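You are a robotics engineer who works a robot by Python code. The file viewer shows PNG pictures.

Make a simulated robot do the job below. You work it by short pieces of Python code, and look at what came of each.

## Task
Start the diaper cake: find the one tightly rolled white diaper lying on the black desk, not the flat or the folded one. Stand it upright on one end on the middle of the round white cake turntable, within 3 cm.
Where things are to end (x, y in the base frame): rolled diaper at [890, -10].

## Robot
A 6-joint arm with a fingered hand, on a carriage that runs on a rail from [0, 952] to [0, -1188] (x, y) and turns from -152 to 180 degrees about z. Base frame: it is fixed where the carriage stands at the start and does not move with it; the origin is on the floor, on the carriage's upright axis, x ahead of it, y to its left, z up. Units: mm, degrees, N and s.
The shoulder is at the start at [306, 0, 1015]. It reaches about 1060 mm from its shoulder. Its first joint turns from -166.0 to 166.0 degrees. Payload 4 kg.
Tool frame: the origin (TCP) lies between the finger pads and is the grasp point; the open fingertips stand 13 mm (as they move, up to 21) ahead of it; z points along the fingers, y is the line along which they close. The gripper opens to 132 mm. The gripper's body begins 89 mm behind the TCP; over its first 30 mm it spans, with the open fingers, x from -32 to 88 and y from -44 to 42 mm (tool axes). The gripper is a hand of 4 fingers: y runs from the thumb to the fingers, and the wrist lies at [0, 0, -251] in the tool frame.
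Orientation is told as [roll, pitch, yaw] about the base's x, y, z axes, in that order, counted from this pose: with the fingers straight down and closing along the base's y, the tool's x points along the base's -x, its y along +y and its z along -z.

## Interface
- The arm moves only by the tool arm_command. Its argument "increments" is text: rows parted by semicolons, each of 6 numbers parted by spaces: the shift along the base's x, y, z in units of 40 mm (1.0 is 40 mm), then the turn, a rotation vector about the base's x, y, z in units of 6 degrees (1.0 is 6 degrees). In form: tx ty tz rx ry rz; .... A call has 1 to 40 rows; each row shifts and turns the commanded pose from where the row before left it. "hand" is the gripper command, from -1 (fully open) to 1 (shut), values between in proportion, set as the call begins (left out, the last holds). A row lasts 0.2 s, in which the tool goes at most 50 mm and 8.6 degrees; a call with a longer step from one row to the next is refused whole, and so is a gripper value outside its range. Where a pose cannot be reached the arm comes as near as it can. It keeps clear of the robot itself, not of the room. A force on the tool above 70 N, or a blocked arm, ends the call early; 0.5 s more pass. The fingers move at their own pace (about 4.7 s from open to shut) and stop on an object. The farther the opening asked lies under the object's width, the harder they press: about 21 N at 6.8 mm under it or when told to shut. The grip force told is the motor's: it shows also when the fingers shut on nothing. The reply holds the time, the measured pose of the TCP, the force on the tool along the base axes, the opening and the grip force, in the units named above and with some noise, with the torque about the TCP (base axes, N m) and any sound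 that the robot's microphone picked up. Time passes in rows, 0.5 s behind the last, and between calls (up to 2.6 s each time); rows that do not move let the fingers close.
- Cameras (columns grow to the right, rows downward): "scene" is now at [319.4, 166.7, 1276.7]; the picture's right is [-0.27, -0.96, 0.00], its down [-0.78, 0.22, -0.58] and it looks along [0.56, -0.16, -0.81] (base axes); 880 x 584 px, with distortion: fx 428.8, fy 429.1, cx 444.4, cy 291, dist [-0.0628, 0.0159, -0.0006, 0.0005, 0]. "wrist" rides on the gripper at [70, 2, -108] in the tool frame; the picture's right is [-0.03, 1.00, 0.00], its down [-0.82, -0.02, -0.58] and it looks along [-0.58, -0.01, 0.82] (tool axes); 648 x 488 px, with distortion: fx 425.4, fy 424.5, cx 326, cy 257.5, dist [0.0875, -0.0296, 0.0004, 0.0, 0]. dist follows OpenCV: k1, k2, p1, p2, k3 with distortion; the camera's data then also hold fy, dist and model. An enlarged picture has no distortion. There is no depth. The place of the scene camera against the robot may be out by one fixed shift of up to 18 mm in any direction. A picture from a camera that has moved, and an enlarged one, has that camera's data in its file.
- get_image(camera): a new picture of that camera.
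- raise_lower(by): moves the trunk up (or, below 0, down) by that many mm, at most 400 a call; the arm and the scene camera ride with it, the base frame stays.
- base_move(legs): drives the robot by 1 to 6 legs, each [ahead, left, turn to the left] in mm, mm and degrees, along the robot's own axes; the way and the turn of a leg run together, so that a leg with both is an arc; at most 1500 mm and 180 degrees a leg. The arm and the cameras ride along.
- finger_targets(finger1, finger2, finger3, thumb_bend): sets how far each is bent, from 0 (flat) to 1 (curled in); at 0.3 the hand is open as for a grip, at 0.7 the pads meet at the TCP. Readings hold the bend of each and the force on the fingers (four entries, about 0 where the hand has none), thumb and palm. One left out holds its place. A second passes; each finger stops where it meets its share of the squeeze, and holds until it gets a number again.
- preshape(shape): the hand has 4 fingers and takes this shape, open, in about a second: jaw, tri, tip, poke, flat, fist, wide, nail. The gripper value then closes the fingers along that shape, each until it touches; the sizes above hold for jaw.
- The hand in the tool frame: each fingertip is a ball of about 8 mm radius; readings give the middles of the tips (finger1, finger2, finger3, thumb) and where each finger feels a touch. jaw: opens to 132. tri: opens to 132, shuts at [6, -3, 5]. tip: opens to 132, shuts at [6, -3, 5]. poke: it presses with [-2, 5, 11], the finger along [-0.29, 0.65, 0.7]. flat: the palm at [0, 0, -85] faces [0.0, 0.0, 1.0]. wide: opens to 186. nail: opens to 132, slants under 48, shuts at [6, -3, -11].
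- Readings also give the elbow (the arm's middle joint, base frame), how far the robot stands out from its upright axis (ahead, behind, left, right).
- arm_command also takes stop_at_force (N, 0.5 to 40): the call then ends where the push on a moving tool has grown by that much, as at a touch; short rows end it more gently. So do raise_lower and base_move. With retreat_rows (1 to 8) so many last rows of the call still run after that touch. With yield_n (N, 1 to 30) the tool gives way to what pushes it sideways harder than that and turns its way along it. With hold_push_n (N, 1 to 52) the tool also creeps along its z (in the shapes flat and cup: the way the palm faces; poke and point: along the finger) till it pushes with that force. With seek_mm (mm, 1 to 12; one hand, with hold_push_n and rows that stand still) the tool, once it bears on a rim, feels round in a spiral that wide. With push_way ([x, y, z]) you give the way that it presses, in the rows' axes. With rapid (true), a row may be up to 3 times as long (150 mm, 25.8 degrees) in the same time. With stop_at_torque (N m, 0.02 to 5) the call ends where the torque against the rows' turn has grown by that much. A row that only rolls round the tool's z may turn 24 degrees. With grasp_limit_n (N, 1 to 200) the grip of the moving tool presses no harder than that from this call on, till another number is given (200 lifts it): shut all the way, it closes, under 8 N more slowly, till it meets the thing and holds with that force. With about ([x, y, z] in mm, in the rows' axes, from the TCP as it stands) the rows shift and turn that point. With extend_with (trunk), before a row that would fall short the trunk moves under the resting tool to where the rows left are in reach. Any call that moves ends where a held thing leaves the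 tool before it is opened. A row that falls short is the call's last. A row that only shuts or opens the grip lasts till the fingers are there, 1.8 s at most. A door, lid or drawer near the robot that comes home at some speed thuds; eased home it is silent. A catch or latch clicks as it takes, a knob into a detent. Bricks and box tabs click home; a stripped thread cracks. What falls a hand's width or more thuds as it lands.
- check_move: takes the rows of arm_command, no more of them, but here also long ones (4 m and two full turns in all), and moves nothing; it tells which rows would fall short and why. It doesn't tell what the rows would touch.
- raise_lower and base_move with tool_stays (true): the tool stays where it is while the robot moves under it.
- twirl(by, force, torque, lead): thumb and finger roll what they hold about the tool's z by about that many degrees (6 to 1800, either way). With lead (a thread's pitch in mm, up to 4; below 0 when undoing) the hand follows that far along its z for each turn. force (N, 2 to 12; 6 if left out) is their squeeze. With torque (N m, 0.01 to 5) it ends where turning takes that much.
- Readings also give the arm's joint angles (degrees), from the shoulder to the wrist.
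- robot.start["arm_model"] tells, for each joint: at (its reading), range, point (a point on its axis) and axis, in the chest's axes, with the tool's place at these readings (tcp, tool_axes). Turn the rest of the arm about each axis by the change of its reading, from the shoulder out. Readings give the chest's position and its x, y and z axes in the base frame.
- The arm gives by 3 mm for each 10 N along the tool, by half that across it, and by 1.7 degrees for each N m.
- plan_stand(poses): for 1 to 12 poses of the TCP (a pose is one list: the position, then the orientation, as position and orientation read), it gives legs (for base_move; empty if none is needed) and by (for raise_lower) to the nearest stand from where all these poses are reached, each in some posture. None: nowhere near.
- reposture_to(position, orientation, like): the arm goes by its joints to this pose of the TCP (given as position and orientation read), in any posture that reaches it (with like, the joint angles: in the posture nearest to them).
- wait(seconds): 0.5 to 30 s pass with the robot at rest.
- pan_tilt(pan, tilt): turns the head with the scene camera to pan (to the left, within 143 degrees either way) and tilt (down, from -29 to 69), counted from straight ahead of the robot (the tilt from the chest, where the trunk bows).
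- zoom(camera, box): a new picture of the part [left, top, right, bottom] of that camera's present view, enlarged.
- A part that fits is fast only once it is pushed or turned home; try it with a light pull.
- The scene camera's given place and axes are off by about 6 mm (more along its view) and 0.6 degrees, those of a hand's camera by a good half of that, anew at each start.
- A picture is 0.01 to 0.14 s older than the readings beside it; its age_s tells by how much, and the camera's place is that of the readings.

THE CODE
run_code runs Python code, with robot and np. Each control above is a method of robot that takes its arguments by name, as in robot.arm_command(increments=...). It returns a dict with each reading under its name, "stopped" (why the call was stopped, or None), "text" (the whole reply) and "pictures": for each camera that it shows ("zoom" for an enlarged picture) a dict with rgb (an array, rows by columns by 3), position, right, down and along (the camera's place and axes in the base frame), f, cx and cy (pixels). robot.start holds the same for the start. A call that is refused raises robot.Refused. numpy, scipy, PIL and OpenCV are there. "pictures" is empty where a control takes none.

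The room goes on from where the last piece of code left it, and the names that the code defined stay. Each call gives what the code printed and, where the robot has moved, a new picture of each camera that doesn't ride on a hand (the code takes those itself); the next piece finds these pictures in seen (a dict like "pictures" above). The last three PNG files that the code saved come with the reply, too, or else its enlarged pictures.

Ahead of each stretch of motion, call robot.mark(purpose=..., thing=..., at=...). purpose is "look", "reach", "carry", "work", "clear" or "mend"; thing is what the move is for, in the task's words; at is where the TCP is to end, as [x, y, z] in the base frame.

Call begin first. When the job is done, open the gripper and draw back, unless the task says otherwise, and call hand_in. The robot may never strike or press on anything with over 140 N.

Request:
begin()

```text
The code runs in /workdir/runs/start0.
time_s: 0.0
position: [661.2, 350.9, 1033.1]
orientation: [0.1, 0.0, 0.0]
force: [-0.3, -0.4, -0.8]
moment: [-0.04, 0.04, 0.0]
opening: 131.8
grip_force: 0.2
shape: jaw
bend: [0.3, 0.3, 0.3, 0.3]
finger forces: [0.0, 0.0, 0.0, 0.1, 0.0, 0.0]
fingertips: [[17.7, 74.1, 4.9], [-18.1, 74.6, 5.3], [-17.7, -74.3, 4.0], [17.9, -74.1, 5.5]]
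joint angles: [-44.7, 14.4, 0.0, 101.9, 0.0, 63.6, -45.3]
elbow: [410.0, 103.7, 1416.4]
trunk travel left (down, up): [-330.0, 299.0]
robot x, y, heading: [1.2, -0.2, -0.2]
stands out: [721.0, 300.0, 1182.0, 1418.0]
chest position: [306.9, -1.1, 1013.9]
chest axes: [[1.0, 0.0, 0.0], [0.0, 1.0, 0.0], [0.0, 0.0, 1.0]]
head pan, tilt: [-15.6, 54.4]
at 0 s; pictures: scene
```

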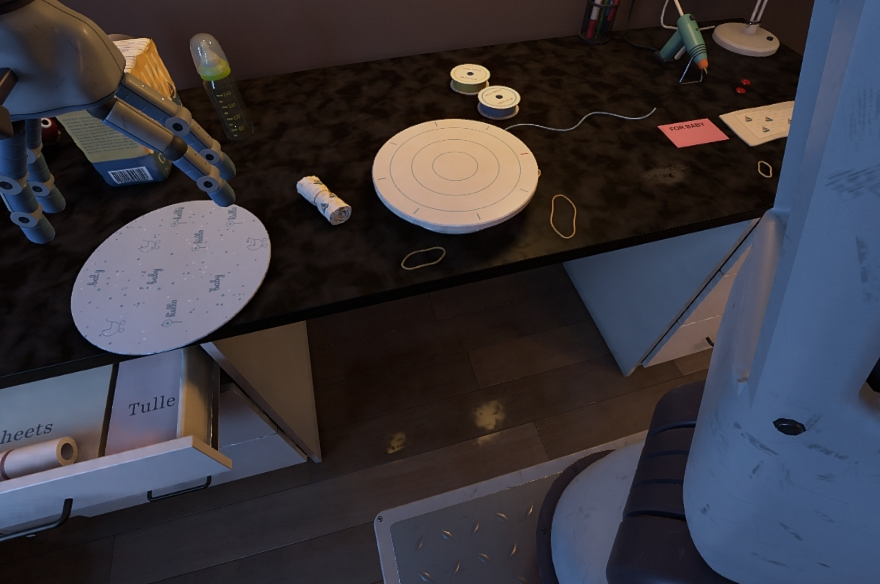

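```python
from PIL import Image
import json
print({k:v for k,v in robot.start.items() if k not in('pictures','text')})
p=robot.start['pictures']['scene']
print({k:v for k,v in p.items() if k!='rgb'})
z1=robot.zoom(camera='scene',box=[270,160,380,240])['pictures']['zoom']
print({k:v for k,v in z1.items() if k!='rgb'}, z1['rgb'].shape)
z2=robot.zoom(camera='scene',box=[350,100,570,250])['pictures']['zoom']
print({k:v for k,v in z2.items() if k!='rgb'}, z2['rgb'].shape)
w0=robot.get_image(camera='wrist')['pictures']['wrist']
print({k:v for k,v in w0.items() if k!='rgb'})
Image.fromarray(z1['rgb']).save('z1.png');Image.fromarray(z2['rgb']).save('z2.png');Image.fromarray(w0['rgb']).save('w0.png')
```

```text
{'stopped': None, 'time_s': 0.0, 'position': [661.2, 350.9, 1033.1], 'orientation': [0.1, 0.0, 0.0], 'force': [-0.3, -0.4, -0.8], 'moment': [-0.04, 0.04, 0.0], 'opening': 131.8, 'grip_force': 0.2, 'shape': 'jaw', 'bend': [0.3, 0.3, 0.3, 0.3], 'finger forces': [0.0, 0.0, 0.0, 0.1, 0.0, 0.0], 'fingertips': [[17.7, 74.1, 4.9], [-18.1, 74.6, 5.3], [-17.7, -74.3, 4.0], [17.9, -74.1, 5.5]], 'joint angles': [-44.7, 14.4, 0.0, 101.9, 0.0, 63.6, -45.3], 'elbow': [410.0, 103.7, 1416.4], 'trunk travel left (down, up)': [-330.0, 299.0], 'robot x, y, heading': [1.2, -0.2, -0.2], 'stands out': [721.0, 300.0, 1182.0, 1418.0], 'chest position': [306.9, -1.1, 1013.9], 'chest axes': [[1.0, 0.0, 0.0], [0.0, 1.0, 0.0], [0.0, 0.0, 1.0]], 'head pan, tilt': [-15.6, 54.4], 'arm_model': {'at': [-44.65, 14.44, 0.0, 101.95, 0.01, 63.62, -45.35], 'range': [[-164.0, 164.0], [-84.0, 118.0], [0.0, 0.0], [2.0, 147.0], [-164.0, 164.0], [-115.0, 115.0], [-172.0, 172.0]], 'point': [[0.0, 0.0, -162.5], [0.0, 0.0, 0.0], [22.6, 22.3, 123.2], [102.8, 101.6, 400.6], [192.1, 189.8, 383.0], [355.1, 350.8, 269.4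], [355.1, 350.8, 199.4]], 'axis': [[0.0, 0.0, -1.0], [-0.7028, 0.7114, 0.0], [0.0, 0.0, 0.0], [-0.7028, 0.7114, 0.0], [0.6372, 0.6296, -0.4445], [-0.7028, 0.7114, 0.0001], [-0.0002, 0.0, -1.0]], 'slides': [False, False, False, False, False, False, False], 'tcp': [355.0, 350.8, 18.0], 'tool_axes': [[-1.0, 0.0, 0.0002], [0.0, 1.0, 0.0], [-0.0002, 0.0, -1.0]]}}
{'position': array([ 319.4,  166.7, 1276.7]), 'right': array([-0.2695, -0.963 ,  0.    ]), 'down': array([-0.783 ,  0.2191, -0.5821]), 'along': array([ 0.5606, -0.1569, -0.8131]), 'f': 428.8, 'cx': 444.4, 'cy': 291.0, 'fy': 429.1, 'dist': array([-0.0628,  0.0159, -0.0006,  0.0005,  0.    ]), 'model': 'radial', 'age_s': 0.111}
{'position': array([ 319.4,  166.7, 1276.7]), 'right': array([-0.2695, -0.963 ,  0.    ]), 'down': array([-0.783 ,  0.2191, -0.5821]), 'along': array([ 0.5606, -0.1569, -0.8131]), 'f': 3039.3, 'cx': 1296.9, 'cy': 942.3, 'age_s': 0.111} (580, 880, 3)
{'position': array([ 319.4,  166.7, 1276.7]), 'right': array([-0.2695, -0.963 ,  0.    ]), 'down': array([-0.783 ,  0.2191, -0.5821]), 'along': array([ 0.5606, -0.1569, -0.8131]), 'f': 1627.0, 'cx': 379.7, 'cy': 735.7, 'age_s': 0.111} (580, 880, 3)
{'position': array([ 590.4,  352.1, 1141.5]), 'right': array([ 2.560e-02,  9.997e-01, -1.000e-04]), 'down': array([ 0.8161, -0.0208,  0.5777]), 'along': array([ 0.5775, -0.015 , -0.8163]), 'f': 425.4, 'cx': 326.0, 'cy': 257.5, 'fy': 424.5, 'dist': array([ 0.0875, -0.0296,  0.0004,  0.    ,  0.    ]), 'model': 'radial', 'age_s': 0.123}
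at 0 s; pictures: z1.png, z2.png, w0.png
```

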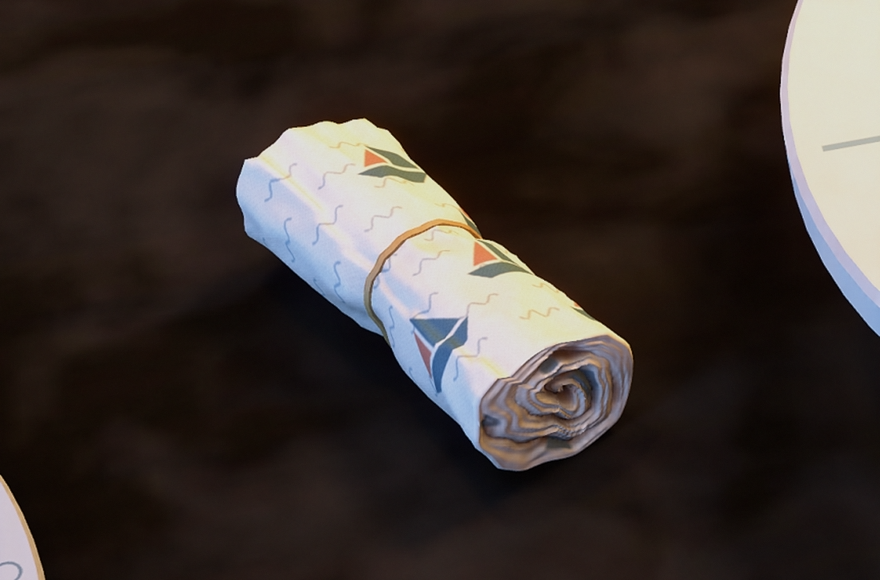

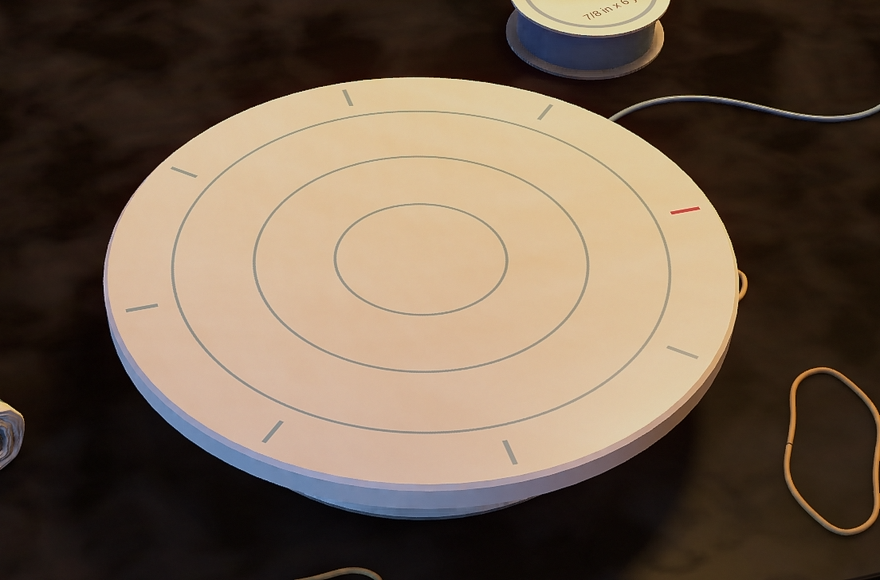

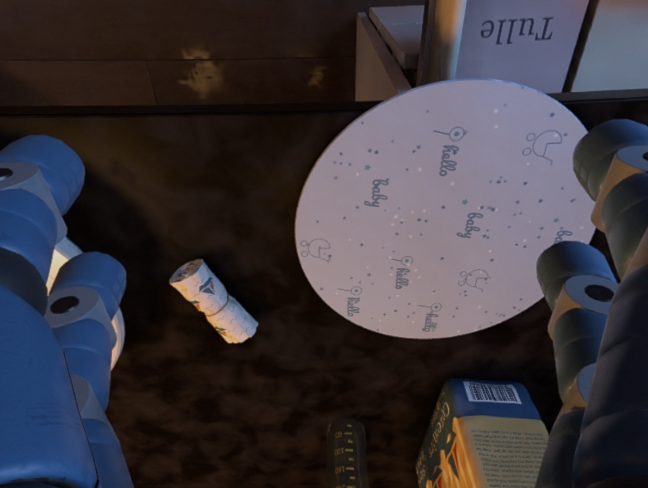

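```python
zw=robot.zoom(camera='wrist',box=[150,245,280,355])['pictures']['zoom']
print({k:v for k,v in zw.items() if k!='rgb'}, zw['rgb'].shape)
zw2=robot.zoom(camera='wrist',box=[285,100,565,345])['pictures']['zoom']
print({k:v for k,v in zw2.items() if k!='rgb'}, zw2['rgb'].shape)
z3=robot.zoom(camera='scene',box=[60,195,290,360])['pictures']['zoom']
print({k:v for k,v in z3.items() if k!='rgb'}, z3['rgb'].shape)
Image.fromarray(zw['rgb']).save('a.png');Image.fromarray(zw2['rgb']).save('b.png');Image.fromarray(z3['rgb']).save('c.png')
```

```text
{'position': array([ 590.4,  352.1, 1141.5]), 'right': array([ 2.560e-02,  9.997e-01, -1.000e-04]), 'down': array([ 0.8161, -0.0208,  0.5777]), 'along': array([ 0.5775, -0.015 , -0.8163]), 'f': 1891.5, 'cx': 811.7, 'cy': 55.5, 'age_s': 0.123} (488, 648, 3)
{'position': array([ 590.4,  352.1, 1141.5]), 'right': array([ 2.560e-02,  9.997e-01, -1.000e-04]), 'down': array([ 0.8161, -0.0208,  0.5777]), 'along': array([ 0.5775, -0.015 , -0.8163]), 'f': 852.4, 'cx': 131.1, 'cy': 312.5, 'age_s': 0.123} (488, 648, 3)
{'position': array([ 319.4,  166.7, 1276.7]), 'right': array([-0.2695, -0.963 ,  0.    ]), 'down': array([-0.783 ,  0.2191, -0.5821]), 'along': array([ 0.5606, -0.1569, -0.8131]), 'f': 1440.6, 'cx': 1378.3, 'cy': 336.8, 'age_s': 0.111} (580, 880, 3)
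at 0 s; pictures: a.png, b.png, c.png
```

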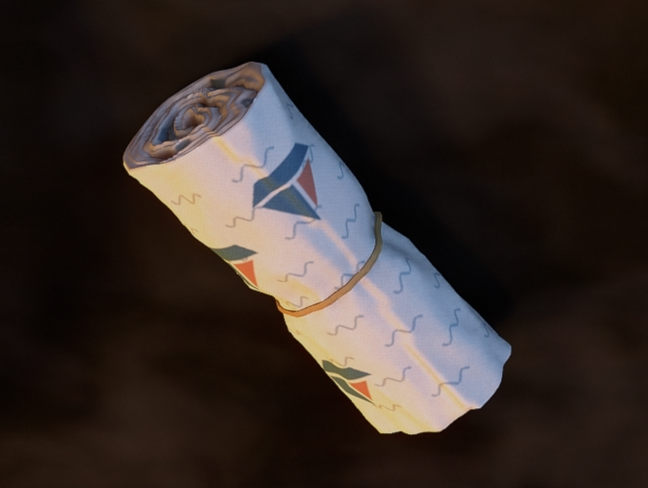

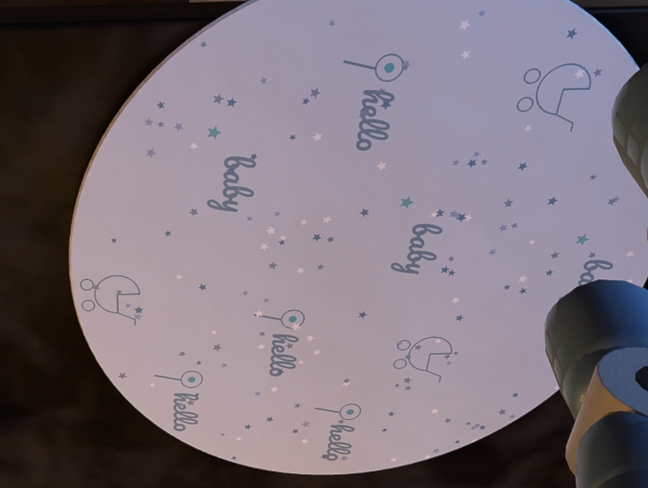

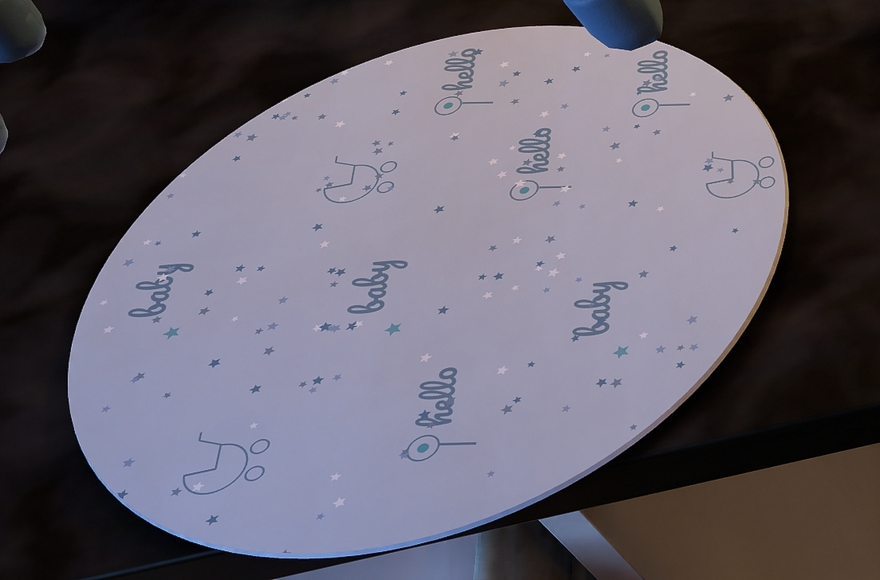

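```python
import cv2
def ray(p,u,v):
    if 'dist' in p and p.get('dist') is not None:
        K=np.array([[p['f'],0,p['cx']],[0,p.get('fy',p['f']),p['cy']],[0,0,1.]])
        x,y=cv2.undistortPoints(np.array([[[u,v]]],float),K,np.array(p['dist']))[0,0]
    else:
        x=(u-p['cx'])/p['f'];y=(v-p['cy'])/p['f']
    d=x*np.array(p['right'])+y*np.array(p['down'])+np.array(p['along'])
    return np.array(p['position'],float),d/np.linalg.norm(d)
def tri(*rs):
    A=np.zeros((3,3));b=np.zeros(3)
    for o,d in rs:
        M=np.eye(3)-np.outer(d,d);A+=M;b+=M@o
    X=np.linalg.solve(A,b)
    return X,[float(np.linalg.norm(np.cross(X-o,d))) for o,d in rs]
def onz(p,u,v,z):
    o,d=ray(p,u,v);return o+d*(z-o[2])/d[2]
def proj(p,X):
    r=np.array(X,float)-p['position'];c=np.array([r@p['right'],r@p['down'],r@p['along']])
    if p.get('dist') is not None:
        K=np.array([[p['f'],0,p['cx']],[0,p.get('fy',p['f']),p['cy']],[0,0,1.]])
        return cv2.projectPoints(c[None],np.zeros(3),np.zeros(3),K,np.array(p['dist']))[0][0,0]
    return np.array([p['cx']+p['f']*c[0]/c[2],p['cy']+p['f']*c[1]/c[2]])
np.set_printoptions(precision=1,suppress=True)
pairs=[((389,68),(423,448)),((213,132),(621,351)),((406,202),(393,328)),((582,239),(172,332)),((292,319),(524,190)),((191,379),(645,107)),((350,411),(448,105)),((572,33),(212,520)),((114,240),(735,230))]
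for a,b in pairs:
    print(tri(ray(zw2,*a),ray(z3,*b)))
print('roll')
for a,b in [((195,117),(560,392)),((320,219),(439,392)),((254,208),(467,317)),((308,145),(411,319)),((256,287),(475,241)),((372,402),(365,148))]:
    print(tri(ray(zw,*a),ray(z1,*b)))
for z in (740,760,780,800,820):
    print(z,onz(z2,420.5,258,z))
```

```text
(array([725.7, 465.1, 763.2]), [0.01903100023233522, 0.019031000232369956])
(array([753.8, 386.5, 764.6]), [0.0760033194023227, 0.07600331940199843])
(array([793.2, 483. , 765.1]), [0.07611815646492062, 0.07611815646478669])
(array([816.5, 575.7, 765.6]), [0.19372304946208752, 0.19372304946231644])
(array([863.5, 432.9, 764.4]), [0.2712814217327962, 0.2712814217328347])
(array([903.6, 378.4, 765.5]), [0.239155090864561, 0.2391550908648497])
(array([930.8, 472.1, 765.5]), [0.11030906755087079, 0.11030906755064858])
(array([711.7, 542.7, 764.3]), [0.22792966276065138, 0.22792966276057164])
(array([811.7, 337.7, 764. ]), [0.1582667842657793, 0.15826678426570073])
roll
(array([867.4, 193.2, 771.1]), [0.3263343078668969, 0.32633430786682416])
(array([900. , 219.3, 759.4]), [8.408890203431634, 8.408890203431742])
(array([881.8, 209.4, 787.4]), [0.8748551010920746, 0.8748551010918664])
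(array([864. , 224. , 796.6]), [6.634449834273914, 6.634449834273955])
(array([907.9, 204.7, 787. ]), [0.8009082954549558, 0.8009082954547914])
(array([950.5, 226.8, 785.7]), [0.7921146797034059, 0.7921146797032725])
740 [974.4 -38.4 740. ]
760 [950.  -30.7 760. ]
780 [925.6 -23.1 780. ]
800 [901.2 -15.4 800. ]
820 [876.8  -7.8 820. ]
at 0 s; pictures: none, as the robot has not moved
```

```python
from scipy.spatial.transform import Rotation as Rot, Slerp
from scipy.optimize import least_squares
R0=np.diag([-1.,1,-1])
def Rof(o): return Rot.from_euler('xyz',o,degrees=True).as_matrix()@R0
def oof(R): return Rot.from_matrix(R@R0.T).as_euler('xyz',degrees=True)
st=robot.start
for a,b in [((320,219),(411,319)),((308,145),(439,392))]:
    print(tri(ray(zw,*a),ray(z1,*b)))
tips=np.array(st['position'])+np.array(st['fingertips'])@Rof(st['orientation']).T
zf=robot.zoom(camera='scene',box=[0,90,260,262])['pictures']['zoom']
im=np.clip(zf['rgb'].astype(float)*1.7,0,255).astype(np.uint8)
for t in tips:
    uv=proj(zf,t); d=(t-zf['position'])@zf['along']
    cv2.circle(im,tuple(int(x) for x in uv),int(8*zf['f']/d),(255,0,0),1); print(t,uv)
Image.fromarray(im).save('a.png')
def mask_of(p,th=70):
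    g=p['rgb'].max(2); m=(cv2.GaussianBlur(g,(3,3),0)>th).astype(np.uint8)
    m=cv2.morphologyEx(m,cv2.MORPH_CLOSE,np.ones((9,9),np.uint8))
    return m
def contour_at(p,uv,th=70):
    cs,_=cv2.findContours(mask_of(p,th),cv2.RETR_EXTERNAL,cv2.CHAIN_APPROX_NONE)
    for c in cs:
        if cv2.pointPolygonTest(c,(float(uv[0]),float(uv[1])),False)>0: return c[:,0,:].astype(float)
def projN(p,X):
    r=X-p['position'];c=np.stack([r@p['right'],r@p['down'],r@p['along']],1)
    return np.stack([p['cx']+p['f']*c[:,0]/c[:,2],p['cy']+p['f']*c[:,1]/c[:,2]],1)
def cyl(c,a,L,r):
    a=a/np.linalg.norm(a);u=np.cross(a,[0.3,0.5,0.8]);u/=np.linalg.norm(u);v=np.cross(a,u)
    t=np.linspace(0,2*np.pi,90,endpoint=False);ring=r*(np.cos(t)[:,None]*u+np.sin(t)[:,None]*v)
    return np.vstack([c+a*L/2+ring,c-a*L/2+ring])
from scipy.spatial import ConvexHull
def sd(p,P,pts):
    h=ConvexHull(projN(p,P));return (pts@h.equations[:,:2].T+h.equations[:,2]).max(1)*np.linalg.norm(P.mean(0)-p['position'])/p['f']
c1=contour_at(z1,(400,280))[::4];cw=contour_at(zw,(330,260))[::4]
def res(x):
    P=cyl(x[:3],np.array([np.cos(x[3]),np.sin(x[3]),0]),x[4],x[5])
    return np.r_[sd(z1,P,c1),sd(zw,P,cw)]
s=least_squares(res,[910,215,772,0.45,105,19],loss='soft_l1');print(s.x,np.degrees(s.x[3]),np.std(s.fun))
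```

```text
(array([890.5, 222.7, 782. ]), [0.62199096455271, 0.6219909645527971])
(array([875.3, 220.2, 771.9]), [0.4780951904018416, 0.47809519040177473])
[ 643.5  425.  1028.3] [160.6 460.7]
[ 679.3  425.5 1027.9] [196.1 371.4]
[ 678.9  276.6 1029. ] [760.5 275.5]
[ 643.3  276.8 1027.5] [758.9 359.3]
[911.1 218.1 772.7   0.5 104.6  19.4] 27.713674855597432 1.3753209986764299
at 0 s; pictures: a.png
```

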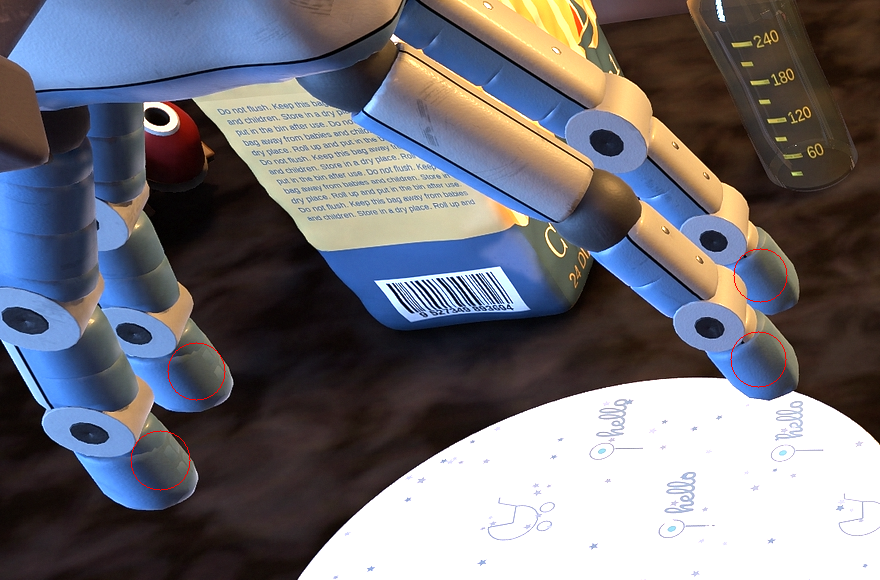

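```python
am=robot.start['arm_model'];chest=np.array(st['chest position'])
def fk(q,allp=False):
    T=np.eye(4);pts=[]
    for i in range(7):
        ax=np.array(am['axis'][i]);pt=np.array(am['point'][i]);pts.append(T[:3,:3]@pt+T[:3,3]+chest)
        if np.linalg.norm(ax)<.5: continue
        R=Rot.from_rotvec(ax/np.linalg.norm(ax)*np.radians(q[i]-am['at'][i])).as_matrix()
        M=np.eye(4);M[:3,:3]=R;M[:3,3]=pt-R@pt;T=T@M
    P=T[:3,:3]@np.array(am['tcp'])+T[:3,3]+chest;R=T[:3,:3]@np.array(am['tool_axes']).T
    return (P,R,pts) if allp else (P,R)
def ik(P,R,q0):
    idx=[0,1,3,4,5,6]
    def f(x):
        q=np.zeros(7);q[idx]=x;p,r=fk(q);return np.r_[p-P,300*Rot.from_matrix(r@R.T).as_rotvec()]
    s=least_squares(f,np.array(q0)[idx]);q=np.zeros(7);q[idx]=s.x;return q,np.linalg.norm(s.fun)
def Rgrasp(head,tilt):
    return Rot.from_euler('z',head,degrees=True).as_matrix()@Rot.from_euler('y',-tilt,degrees=True).as_matrix()@R0
def Rplace(head,tilt):
    h=np.radians(head);t=np.radians(tilt)
    z=np.array([np.cos(h)*np.cos(t),np.sin(h)*np.cos(t),-np.sin(t)]);x=np.array([np.cos(h)*np.sin(t),np.sin(h)*np.sin(t),np.cos(t)])
    return np.stack([x,np.cross(z,x),z],1)
def rows_of(poses):
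    out=[]
    for (p0,r0),(p1,r1) in zip(poses[:-1],poses[1:]):
        out.append(np.r_[(p1-p0)/40,np.degrees(Rot.from_matrix(r1@r0.T).as_rotvec())/6])
    return out
def txt(rows): return '; '.join(' '.join('%.4f'%v for v in r) for r in rows)
def ease(t): return t*t*(3-2*t)
def bez(ps,t):
    ps=[np.array(p,float) for p in ps]
    while len(ps)>1: ps=[a*(1-t)+b*t for a,b in zip(ps[:-1],ps[1:])]
    return ps[0]
def path(ps,Ra,Rb,n,r0=0,r1=1):
    sl=Slerp([0,1],Rot.from_matrix([Ra,Rb]))
    return [(bez(ps,ease(i/n)),sl(ease(np.clip((i/n-r0)/(r1-r0),0,1))).as_matrix()) for i in range(n+1)]
TILT=12
Rg=Rgrasp(27.7,TILT);G=np.array([907,216,775.])
a_top=-np.array([np.cos(np.radians(27.7)),np.sin(np.radians(27.7)),0])
print('axis in tool',Rg.T@a_top*100, Rplace(-80,TILT)@Rg.T@a_top*100)
pre=G-Rg[:,2]*85
P0=np.array(st['position']);Rs=Rof(st['orientation'])
pa=path([P0,[820,235,1000],pre-Rg[:,2]*50,pre],Rs,Rg,12)
pb=path([pre,G],Rg,Rg,4)
for head in (-90,-75,-60):
    Rp=Rplace(head,TILT)
    pc=path([G,G+[0,0,150],[890,20,960],[890,-10,890]],Rg,Rp,22,0.12,0.95)
    q=np.array(am['at']);print(head)
    for i,(P,R) in enumerate(pa+pb[1:]+pc[1:]):
        q,e=ik(P,R,q)
        if i>=14 and i%3==2: print(i,P,q,round(e,1))
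    print(robot.check_move(increments=txt(rows_of(pa+pb[1:]+pc[1:])))['text'])
```

```text
axis in tool [ 97.8  -0.  -20.8] [  0.   0. 100.]
-90
14 [899.2 211.9 816.6] [ -19.1   39.1    0.    99.4    3.6   29.7 -101.6] 0.0
17 [907.  216.  777.7] [ -19.2   43.6    0.    98.     3.9   26.6 -101.8] 0.0
20 [906.6 211.8 811.6] [ -19.2   40.7    0.    97.     1.9   31.7 -100.9] 0.0
23 [904.5 187.3 863.1] [ -19.9   39.4    0.    89.2   -7.8   50.  -100.5] 0.0
26 [900.2 135.4 905.8] [ -20.8   41.9    0.    80.   -20.3   71.4 -107.3] 0.0
29 [895.1  71.6 924.2] [ -21.5   45.9    0.    77.8  -36.2   84.9 -116.6] 0.0
32 [891.5  20.8 917.8] [ -22.    50.1    0.    82.4  -52.2   90.3 -122.4] 0.0
35 [890.1  -4.2 899.8] [ -22.2   54.2    0.    86.8  -62.9   92.8 -123.9] 0.0
38 [890. -10. 890.] [ -22.1   55.7    0.    87.7  -65.2   93.  -123.6] 0.0
every row is in reach
fingertips at the last pose, as now bent (base frame): [[816.0, -19.0, 906.0], [816.0, -12.0, 871.0], [964.0, -11.0, 871.0], [964.0, -19.0, 906.0]]
-75
14 [899.2 211.9 816.6] [ -19.1   39.1    0.    99.4    3.6   29.7 -101.6] 0.0
17 [907.  216.  777.7] [ -19.2   43.6    0.    98.     3.9   26.6 -101.8] 0.0
20 [906.6 211.8 811.6] [ -19.2   40.6    0.    97.1    1.6   31.5 -100.8] 0.0
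23 [904.5 187.3 863.1] [ -20.4   38.9    0.    90.4   -9.7   48.4 -100.5] 0.0
26 [900.2 135.4 905.8] [ -22.    40.     0.    84.   -24.3   66.9 -107.6] 0.0
29 [895.1  71.6 924.2] [ -23.3   42.2    0.    85.8  -42.6   77.  -116.1] 0.0
32 [891.5  20.8 917.8] [ -23.9   45.2    0.    93.7  -61.1   80.6 -119.6] 0.0
35 [890.1  -4.2 899.8] [ -23.9   48.9    0.    99.8  -73.8   83.1 -119.2] 0.0
38 [890. -10. 890.] [ -23.7   50.4    0.   101.   -76.6   83.6 -118.4] 0.0
every row is in reach
fingertips at the last pose, as now bent (base frame): [[821.0, -38.0, 906.0], [819.0, -31.0, 871.0], [962.0, 8.0, 871.0], [964.0, 1.0, 906.0]]
-60
14 [899.2 211.9 816.6] [ -19.1   39.1    0.    99.4    3.6   29.7 -101.6] 0.0
17 [907.  216.  777.7] [ -19.2   43.6    0.    98.     3.9   26.6 -101.8] 0.0
20 [906.6 211.8 811.6] [ -19.3   40.6    0.    97.2    1.4   31.3 -100.8] 0.0
23 [904.5 187.3 863.1] [ -20.8   38.3    0.    91.7  -11.6   46.6 -100.4] 0.0
26 [900.2 135.4 905.8] [ -23.    38.1    0.    88.2  -28.6   62.  -107.3] 0.0
29 [895.1  71.6 924.2] [ -24.7   38.5    0.    93.9  -49.9   69.  -114.2] 0.0
32 [891.5  20.8 917.8] [ -25.    40.6    0.   104.6  -72.2   71.7 -114.7] 0.0
35 [890.1  -4.2 899.8] [ -24.3   44.4    0.   111.9  -87.9   75.5 -112.3] 0.0
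38 [890. -10. 890.] [ -23.9   46.     0.   113.3  -91.4   76.6 -111.2] 0.0
every row is in reach
fingertips at the last pose, as now bent (base frame): [[830.0, -55.0, 906.0], [827.0, -48.0, 871.0], [955.0, 26.0, 871.0], [958.0, 19.0, 906.0]]
at 0 s; pictures: scene
```

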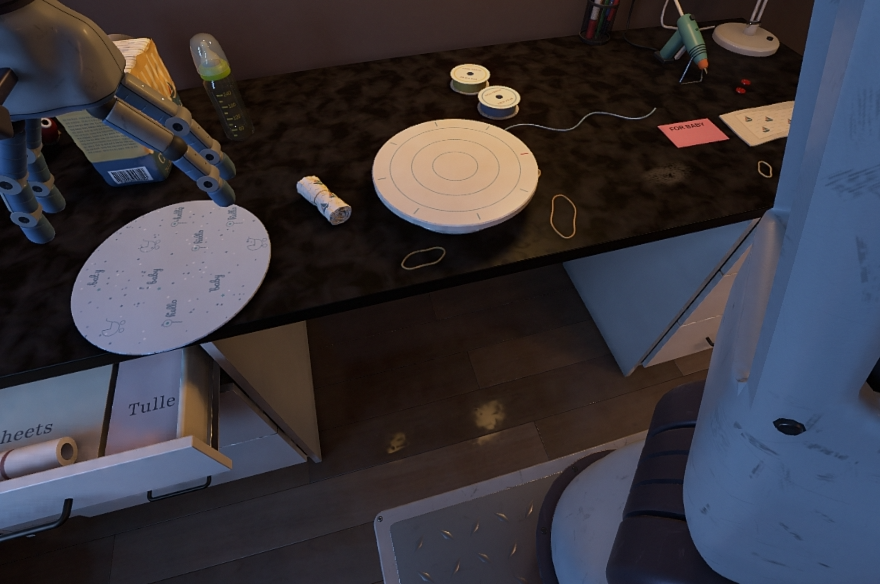

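```python
for uv in [(107,275),(737,270),(420,78),(420,483)]:
    X=onz(z2,*uv,809);print(X,np.linalg.norm(X-onz(z2,420.5,258,809)))
rows=rows_of(pa);print(max(np.linalg.norm(r[:3])*40 for r in rows))
robot.mark(purpose='reach',thing='rolled diaper',at=[float(v) for v in G])
r=robot.arm_command(increments=txt(rows),hand=-0.1)
cur=(pre.copy(),Rg.copy())
print(r['text'])
w1=robot.get_image(camera='wrist')['pictures']['wrist']
Image.fromarray(w1['rgb']).save('a.png')
uv=proj(w1,[911,218,773]);print(uv)
zw3=robot.zoom(camera='wrist',box=[int(uv[0]-160),max(0,int(uv[1]-135)),int(uv[0]+160),int(uv[1]+115)])['pictures']['zoom']
Image.fromarray(zw3['rgb']).save('b.png')
```

```text
[916.4 125.2 809. ] 139.67950315062058
[ 844.3 -145.2  809. ] 140.85693199895854
[1024.   -51.3  809. ] 139.45790729049708
[756.6  27.7 809. ] 139.37731277052401
48.16964324221675
time_s: 3.1
position: [892.6, 207.0, 858.4]
orientation: [-0.1, -11.9, 27.9]
force: [-0.4, 0.5, -0.8]
moment: [0.0, 0.0, -0.02]
opening: 72.0
grip_force: 0.0
shape: jaw
bend: [0.48, 0.48, 0.48, 0.48]
finger forces: [0.0, 0.0, 0.0, 0.0, 0.0, 0.1]
fingertips: [[17.8, 43.6, 6.7], [-18.3, 43.8, 6.1], [-17.7, -44.3, 5.9], [18.1, -44.1, 4.7]]
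joint angles: [-18.8, 34.7, 0.0, 99.9, 3.2, 33.7, -101.6]
elbow: [565.0, 88.9, 1341.5]
joints allow a turn about the tool's z of: [270.0, -70.0]
trunk travel left (down, up): [-330.0, 299.0]
robot x, y, heading: [1.2, -0.2, -0.2]
stands out: [944.0, 300.0, 1182.0, 1418.0]
chest position: [306.9, -1.1, 1013.9]
chest axes: [[1.0, 0.0, 0.0], [0.0, 1.0, 0.0], [0.0, 0.0, 1.0]]
head pan, tilt: [-15.6, 54.4]
[328.2 147.8]
at 3 s; pictures: scene, a.png, b.png
```

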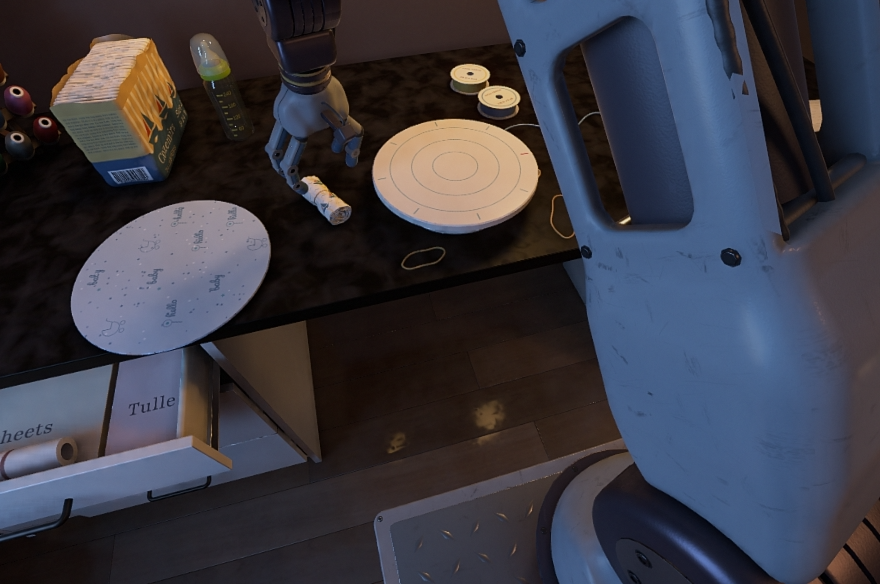

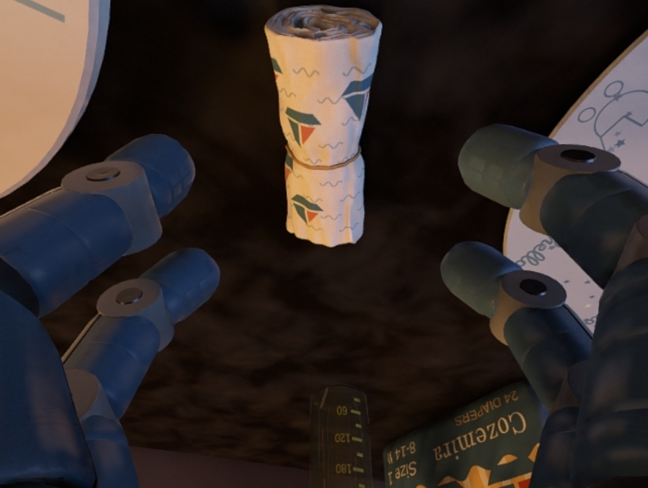

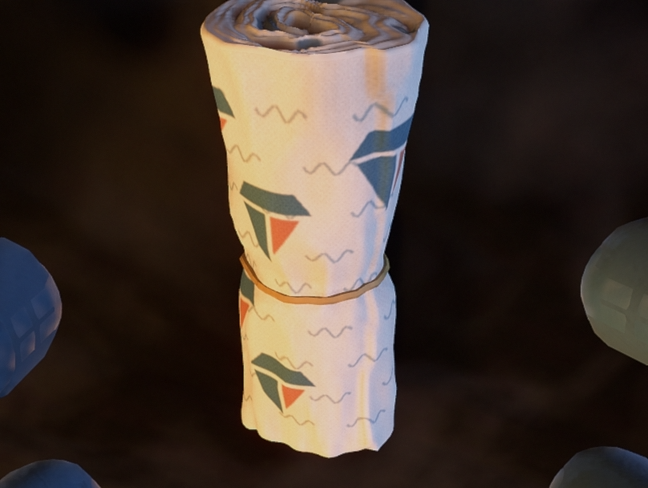

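```python
zw4=robot.zoom(camera='wrist',box=[150,0,500,262])['pictures']['zoom']
Image.fromarray(zw4['rgb']).save('a.png')
for a,b,c in [((254,208),(351,159),(467,317)),((320,219),(388,208),(411,319)),((256,287),(274,255),(475,241)),((257,253),(310,214),(468,273)),((371,374),(314,386),(359,174))]:
    print(tri(ray(zw,*a),ray(zw3,*b)),tri(ray(z1,*c),ray(zw3,*b)))
# pram wheels on board
for a,b,c in [((87,285),(613,88),(767,182)),((88,305),(587,114),(766,162))]:
    print('board',tri(ray(zw2,*a),ray(w1,*b)),tri(ray(z3,*c),ray(w1,*b)))
c4=contour_at(zw4,(324,244),60)[::4]
def res(x):
    P=cyl(x[:3],np.array([np.cos(x[3]),np.sin(x[3]),0]),x[4],x[5])
    return np.r_[sd(zw4,P,c4),sd(zw,P,cw)]
s=least_squares(res,[910,215,772,0.45,105,19],loss='soft_l1');print(s.x,np.degrees(s.x[3]),np.std(s.fun))
def res(x):
    P=cyl(x[:3],np.array([np.cos(x[3]),np.sin(x[3]),0]),x[4],x[5])
    return np.r_[sd(zw4,P,c4),sd(z1,P,c1)]
s2=least_squares(res,[910,215,772,0.45,105,19],loss='soft_l1');print(s2.x,np.degrees(s2.x[3]),np.std(s2.fun))
for z in (800,809,820):
    print(z,[round(float(np.linalg.norm(onz(w1,*uv,z)[:2]-[890,-10])),1) for uv in [(98,5),(92,60),(72,115),(40,165),(5,193)]])
zs=robot.zoom(camera='scene',box=[220,60,440,240])['pictures']['zoom']
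Image.fromarray(zs['rgb']).save('b.png')
```

```text
(array([880.5, 208.7, 788.1]), [1.5550886101019292, 1.5550886101019323]) (array([879.4, 208.8, 787.9]), [0.9491412449128447, 0.9491412449128436])
(array([888.9, 222.3, 782.9]), [1.3843886563628627, 1.384388656362998]) (array([887.7, 222.1, 783.3]), [0.7202026770806664, 0.7202026770806421])
(array([908. , 203.8, 786.6]), [1.01055663082792, 1.0105566308277911]) (array([907.7, 204.3, 785.8]), [0.7638886057880471, 0.7638886057880454])
(array([895.2, 206.6, 787.8]), [1.450418496335184, 1.4504184963353635]) (array([893.9, 206.7, 788.3]), [1.0283294914458319, 1.0283294914458379])
(array([938. , 228.3, 787.5]), [1.1135261177940394, 1.113526117794018]) (array([937.4, 228.6, 787.2]), [0.6749926276267029, 0.6749926276268303])
board (array([836.7, 321.5, 764.3]), [1.941451614703049, 1.941451614702983]) (array([835.7, 321.1, 764.8]), [1.3876515557032103, 1.387651555703341])
board (array([849.7, 321.5, 764.6]), [1.6573108115366784, 1.6573108115366264]) (array([848.9, 321.3, 765. ]), [1.260556692648152, 1.2605566926480438])
[912.  216.5 770.8   0.5 106.   19.8] 27.27555717987194 1.6447003834231557
[911.4 216.7 769.8   0.5 104.5  20.1] 27.435608029575434 1.6714293759255163
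800 [134.2, 134.1, 133.8, 136.0, 138.5]
809 [137.0, 136.2, 134.8, 135.0, 135.5]
820 [140.5, 139.2, 136.5, 134.6, 133.0]
at 3 s; pictures: a.png, b.png
```

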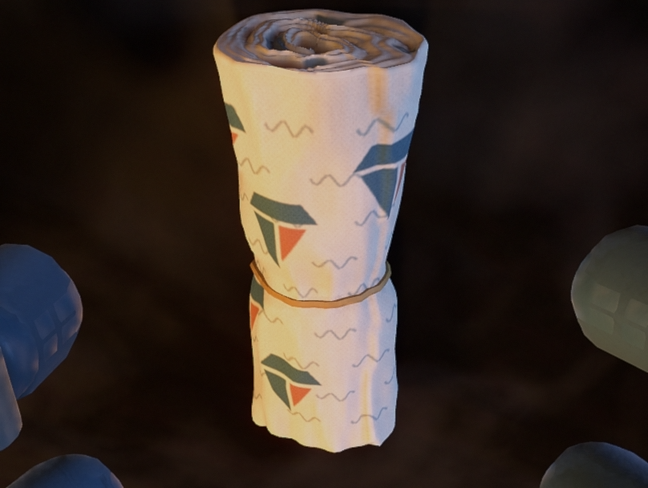

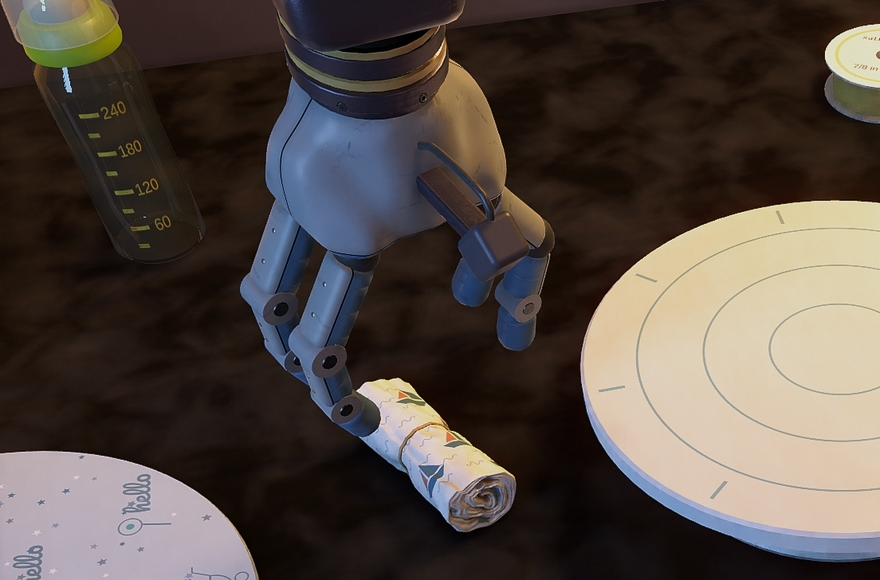

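```python
Pm=np.array(r['position']);Rm=Rof(r['orientation'])
def on_tool_x(p,uv,x,Pm,Rm):
    o,d=ray(p,*uv);o=Rm.T@(o-Pm);d=Rm.T@d;return o+d*(x-o[0])/d[0]
for n,uv,x in [('f1 dist',(346,410),28),('f1 mid',(329,360),28),('f2 mid',(281,308),-8),('th dist',(530,305),28),('th mid',(533,236),18),('th mid out',(554,236),18),('f1 base',(352,258),18)]:
    print(n,on_tool_x(zs,uv,x,Pm,Rm))
for n,uv,x in [('f1 dist',(577,156),28),('th dist',(103,174),28),('f2',(533,287),-8),('f3',(128,296),-8)]:
    print(n,on_tool_x(w1,uv,x,Pm,Rm))
for a,b in [((346,410),(577,156)),((530,305),(103,174))]:
    X,e=tri(ray(zs,*a),ray(w1,*b));print(Rm.T@(X-Pm),e)
print('tick',tri(ray(w1,63,20),ray(z2,127,310)), tri(ray(w1,63,20),ray(z2,264,441)))
for uv in [(98,5),(92,60),(72,115),(40,165),(5,193)]: print(onz(w1,*uv,809))
for uv in [(108,5),(102,60),(80,120)]: print(onz(w1,*uv,795))
```

```text
f1 dist [ 28.   55.5 -13.3]
f1 mid [ 28.   57.5 -47.7]
f2 mid [ -8.   57.6 -48.6]
th dist [ 28.  -50.  -17.5]
th mid [ 18.  -61.1 -47.4]
th mid out [ 18.  -73.3 -41. ]
f1 base [ 18.   32.1 -84.4]
f1 dist [28.  63.6 -5.6]
th dist [ 28.  -54.2  -9.5]
f2 [ -8.   59.3 -13.2]
f3 [ -8.  -57.2 -13.7]
[ 32.4  56.9 -17.7] [0.7303426259937869, 0.7303426259937452]
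[ 35.7 -44.4 -27.2] [0.15265016666354456, 0.15265016666357878]
tick (array([883.3, 120.9, 815.7]), [0.8131646942969774, 0.8131646942970806]) (array([999.4,  47.8, 608.2]), [2.3230603842782394, 2.323060384278244])
[878.4 126.5 809. ]
[896.  126.1 809. ]
[919.4 121.5 809. ]
[947.6 112.  809. ]
[969.  100.1 809. ]
[883.8 125.4 795. ]
[902.9 125.2 795. ]
[931.2 119.9 795. ]
at 3 s; pictures: none, as the robot has not moved
```

```python
Rg=Rgrasp(27.3,TILT);G=np.array([910.0,216.2,775.0])
pb=path([cur[0],G],cur[1],Rg,6)
r=robot.arm_command(increments=txt(rows_of(pb)),hand=0.06)
cur=(G.copy(),Rg.copy())
print(r['stopped'],r['position'],r['force'],r['opening'],r['finger forces'])
if r['stopped'] is None and np.linalg.norm(r['force'])<4:
    r=robot.arm_command(increments='0 0 0 0 0 0',hand=1,grasp_limit_n=10)
print(r['text'])
w2=robot.get_image(camera='wrist')['pictures']['wrist'];Image.fromarray(w2['rgb']).save('a.png')
zs2=robot.zoom(camera='scene',box=[240,110,420,240])['pictures']['zoom'];Image.fromarray(zs2['rgb']).save('b.png')
```

```text
None [909.6, 216.3, 775.2] [0.1, -0.1, -0.3] 61.8 [0.0, 0.0, 0.1, 0.1, 0.0, 0.0]
time_s: 7.3
position: [909.4, 216.2, 775.2]
orientation: [-0.2, -11.9, 27.4]
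force: [0.0, 0.2, 0.0]
mean force: [0.01, -0.08, 0.51]
moment: [-0.03, -0.02, 0.01]
opening: 23.4
grip_force: 10.2
shape: jaw
bend: [0.64, 0.65, 0.64, 0.62]
finger forces: [0.0, 0.0, 0.0, 0.0, 0.1, 0.0]
fingertips: [[18.1, 17.8, 5.0], [-18.0, 17.4, 4.5], [-17.4, -19.0, 4.8], [17.4, -18.9, 5.0]]
joint angles: [-19.1, 44.1, 0.0, 97.4, 3.5, 26.8, -101.2]
elbow: [612.1, 103.7, 1292.5]
joints allow a turn about the tool's z of: [270.0, -70.0]
trunk travel left (down, up): [-330.0, 299.0]
robot x, y, heading: [1.2, -0.2, -0.2]
stands out: [954.0, 300.0, 1182.0, 1418.0]
chest position: [306.9, -1.1, 1013.9]
chest axes: [[1.0, 0.0, 0.0], [0.0, 1.0, 0.0], [0.0, 0.0, 1.0]]
head pan, tilt: [-15.6, 54.4]
at 7 s; pictures: scene, a.png, b.png
```

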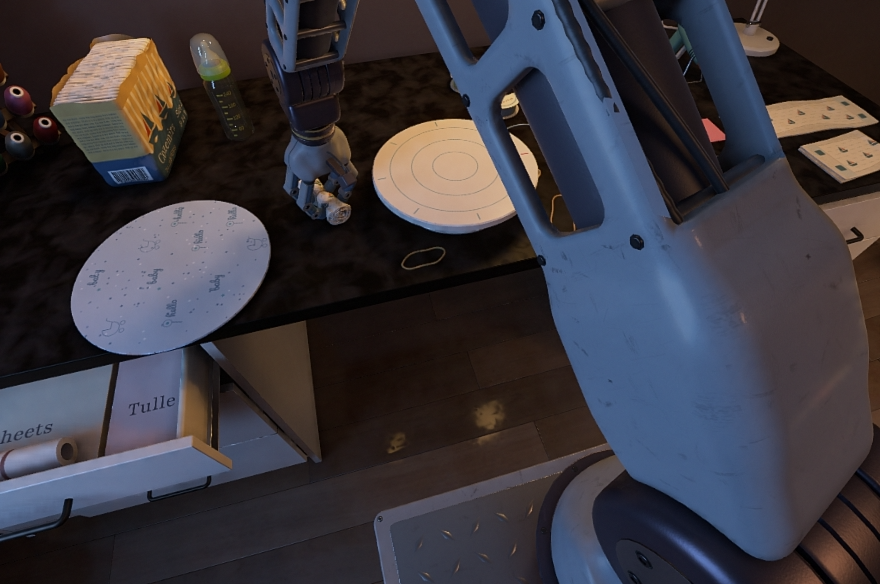

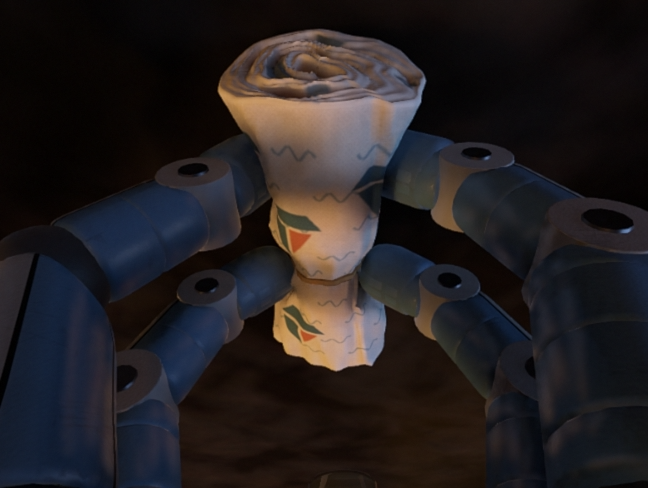

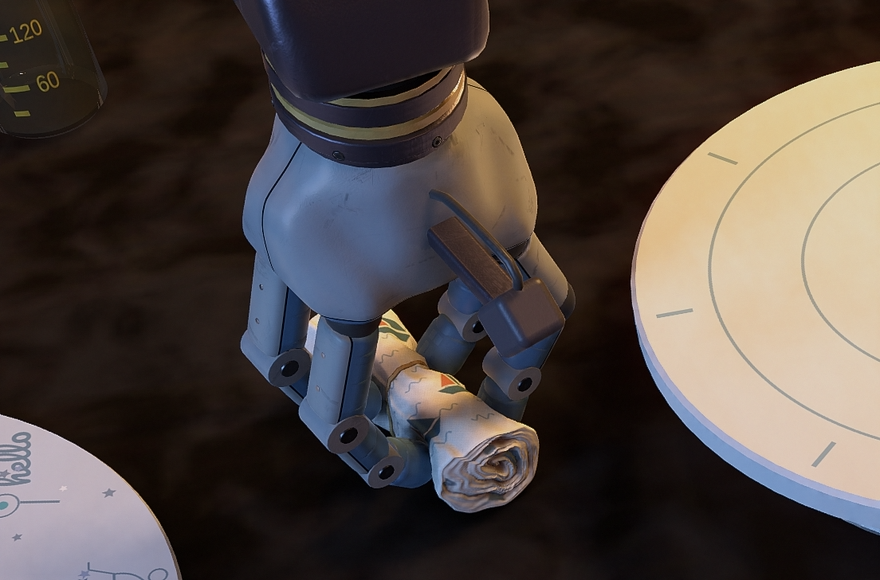

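```python
rg=r
Pm=np.array(r['position']);Rm=Rof(r['orientation'])
for a,b in [((312,62),(495,463)),((293,254),(441,373))]:
    X,e=tri(ray(w2,*a),ray(zs2,*b));print(X,Rm.T@(X-Pm),e)
Rp=Rplace(-80,TILT)
c_tool=Rg.T@(np.array([911.5,216.8,770])-G);a_tool=Rg.T@-np.array([np.cos(np.radians(27.3)),np.sin(np.radians(27.3)),0])
ZT=814
Pl=np.array([890,-10,ZT+53.])-Rp@c_tool
H=Pl+[0,0,25]
pc=path([G,G+[0,0,170],H+[0,15,75],H],Rg,Rp,26,0.12,0.95)
rows=rows_of(pc)
print(Pl,max(np.linalg.norm(x[:3])*40 for x in rows),max(np.linalg.norm(x[3:])*6 for x in rows))
body=np.vstack([cyl(c_tool,a_tool,106,20),[[sx*30,sy*y,z] for sx in(-1,1) for sy in(-1,1) for y,z in((30,13),(50,-10),(62,-45),(50,-90))]])
def clr(X):
    d=np.hypot(X[:,0]-890,X[:,1]+10)-140;h=X[:,2]-ZT
    return np.hypot(np.maximum(d,0),np.maximum(h,0)).min()
cl=[clr(P+body@R.T) for P,R in pc];print(np.array(cl))
assert min(cl)>10
robot.mark(purpose='carry',thing='rolled diaper',at=[float(v) for v in Pl])
r=robot.arm_command(increments=txt(rows))
cur=(H.copy(),Rp.copy())
print(r['text'])
w3=robot.get_image(camera='wrist')['pictures']['wrist'];Image.fromarray(w3['rgb']).save('a.png')
zs3=robot.zoom(camera='scene',box=[330,60,560,240])['pictures']['zoom'];Image.fromarray(zs3['rgb']).save('b.png')
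```

```text
[862.4 191.6 776.8] [ 51.6  -0.2 -12.5] [1.4698186432022362, 1.4698186432023639]
[910.  206.3 784.2] [ 2.1 -9.1 -9.6] [0.24242902141211356, 0.24242902141224104]
[889.   -5.1 868.6] 20.102928001308502 7.668825269394745
[14.  14.  15.6 21.5 25.6 25.6 35.1 37.1 46.7 60.1 74.3 66.6 60.8 59.6
 61.7 62.1 61.  58.5 55.1 50.9 46.2 41.3 36.6 32.2 28.6 26.  25. ]
time_s: 12.8
position: [889.3, -6.1, 891.6]
orientation: [-1.2, 77.9, 98.7]
force: [0.1, 0.1, -0.7]
moment: [-0.01, -0.01, 0.0]
opening: 23.5
grip_force: 9.9
shape: jaw
bend: [0.65, 0.65, 0.64, 0.62]
finger forces: [0.0, 0.0, 0.0, 0.0, 0.1, 0.1]
fingertips: [[17.7, 16.1, 5.6], [-18.2, 15.8, 4.2], [-17.8, -18.1, 4.7], [17.9, -19.2, 4.2]]
joint angles: [-23.6, 51.9, 0.0, 96.4, -72.1, 86.7, -120.4]
elbow: [631.4, 144.9, 1245.4]
joints allow a turn about the tool's z of: [290.0, -50.0]
trunk travel left (down, up): [-330.0, 299.0]
robot x, y, heading: [1.2, -0.2, -0.2]
stands out: [944.0, 300.0, 1182.0, 1418.0]
chest position: [306.9, -1.1, 1013.9]
chest axes: [[1.0, 0.0, -0.0001], [0.0, 1.0, 0.0], [0.0001, 0.0, 1.0]]
head pan, tilt: [-15.6, 54.4]
at 13 s; pictures: scene, a.png, b.png
```

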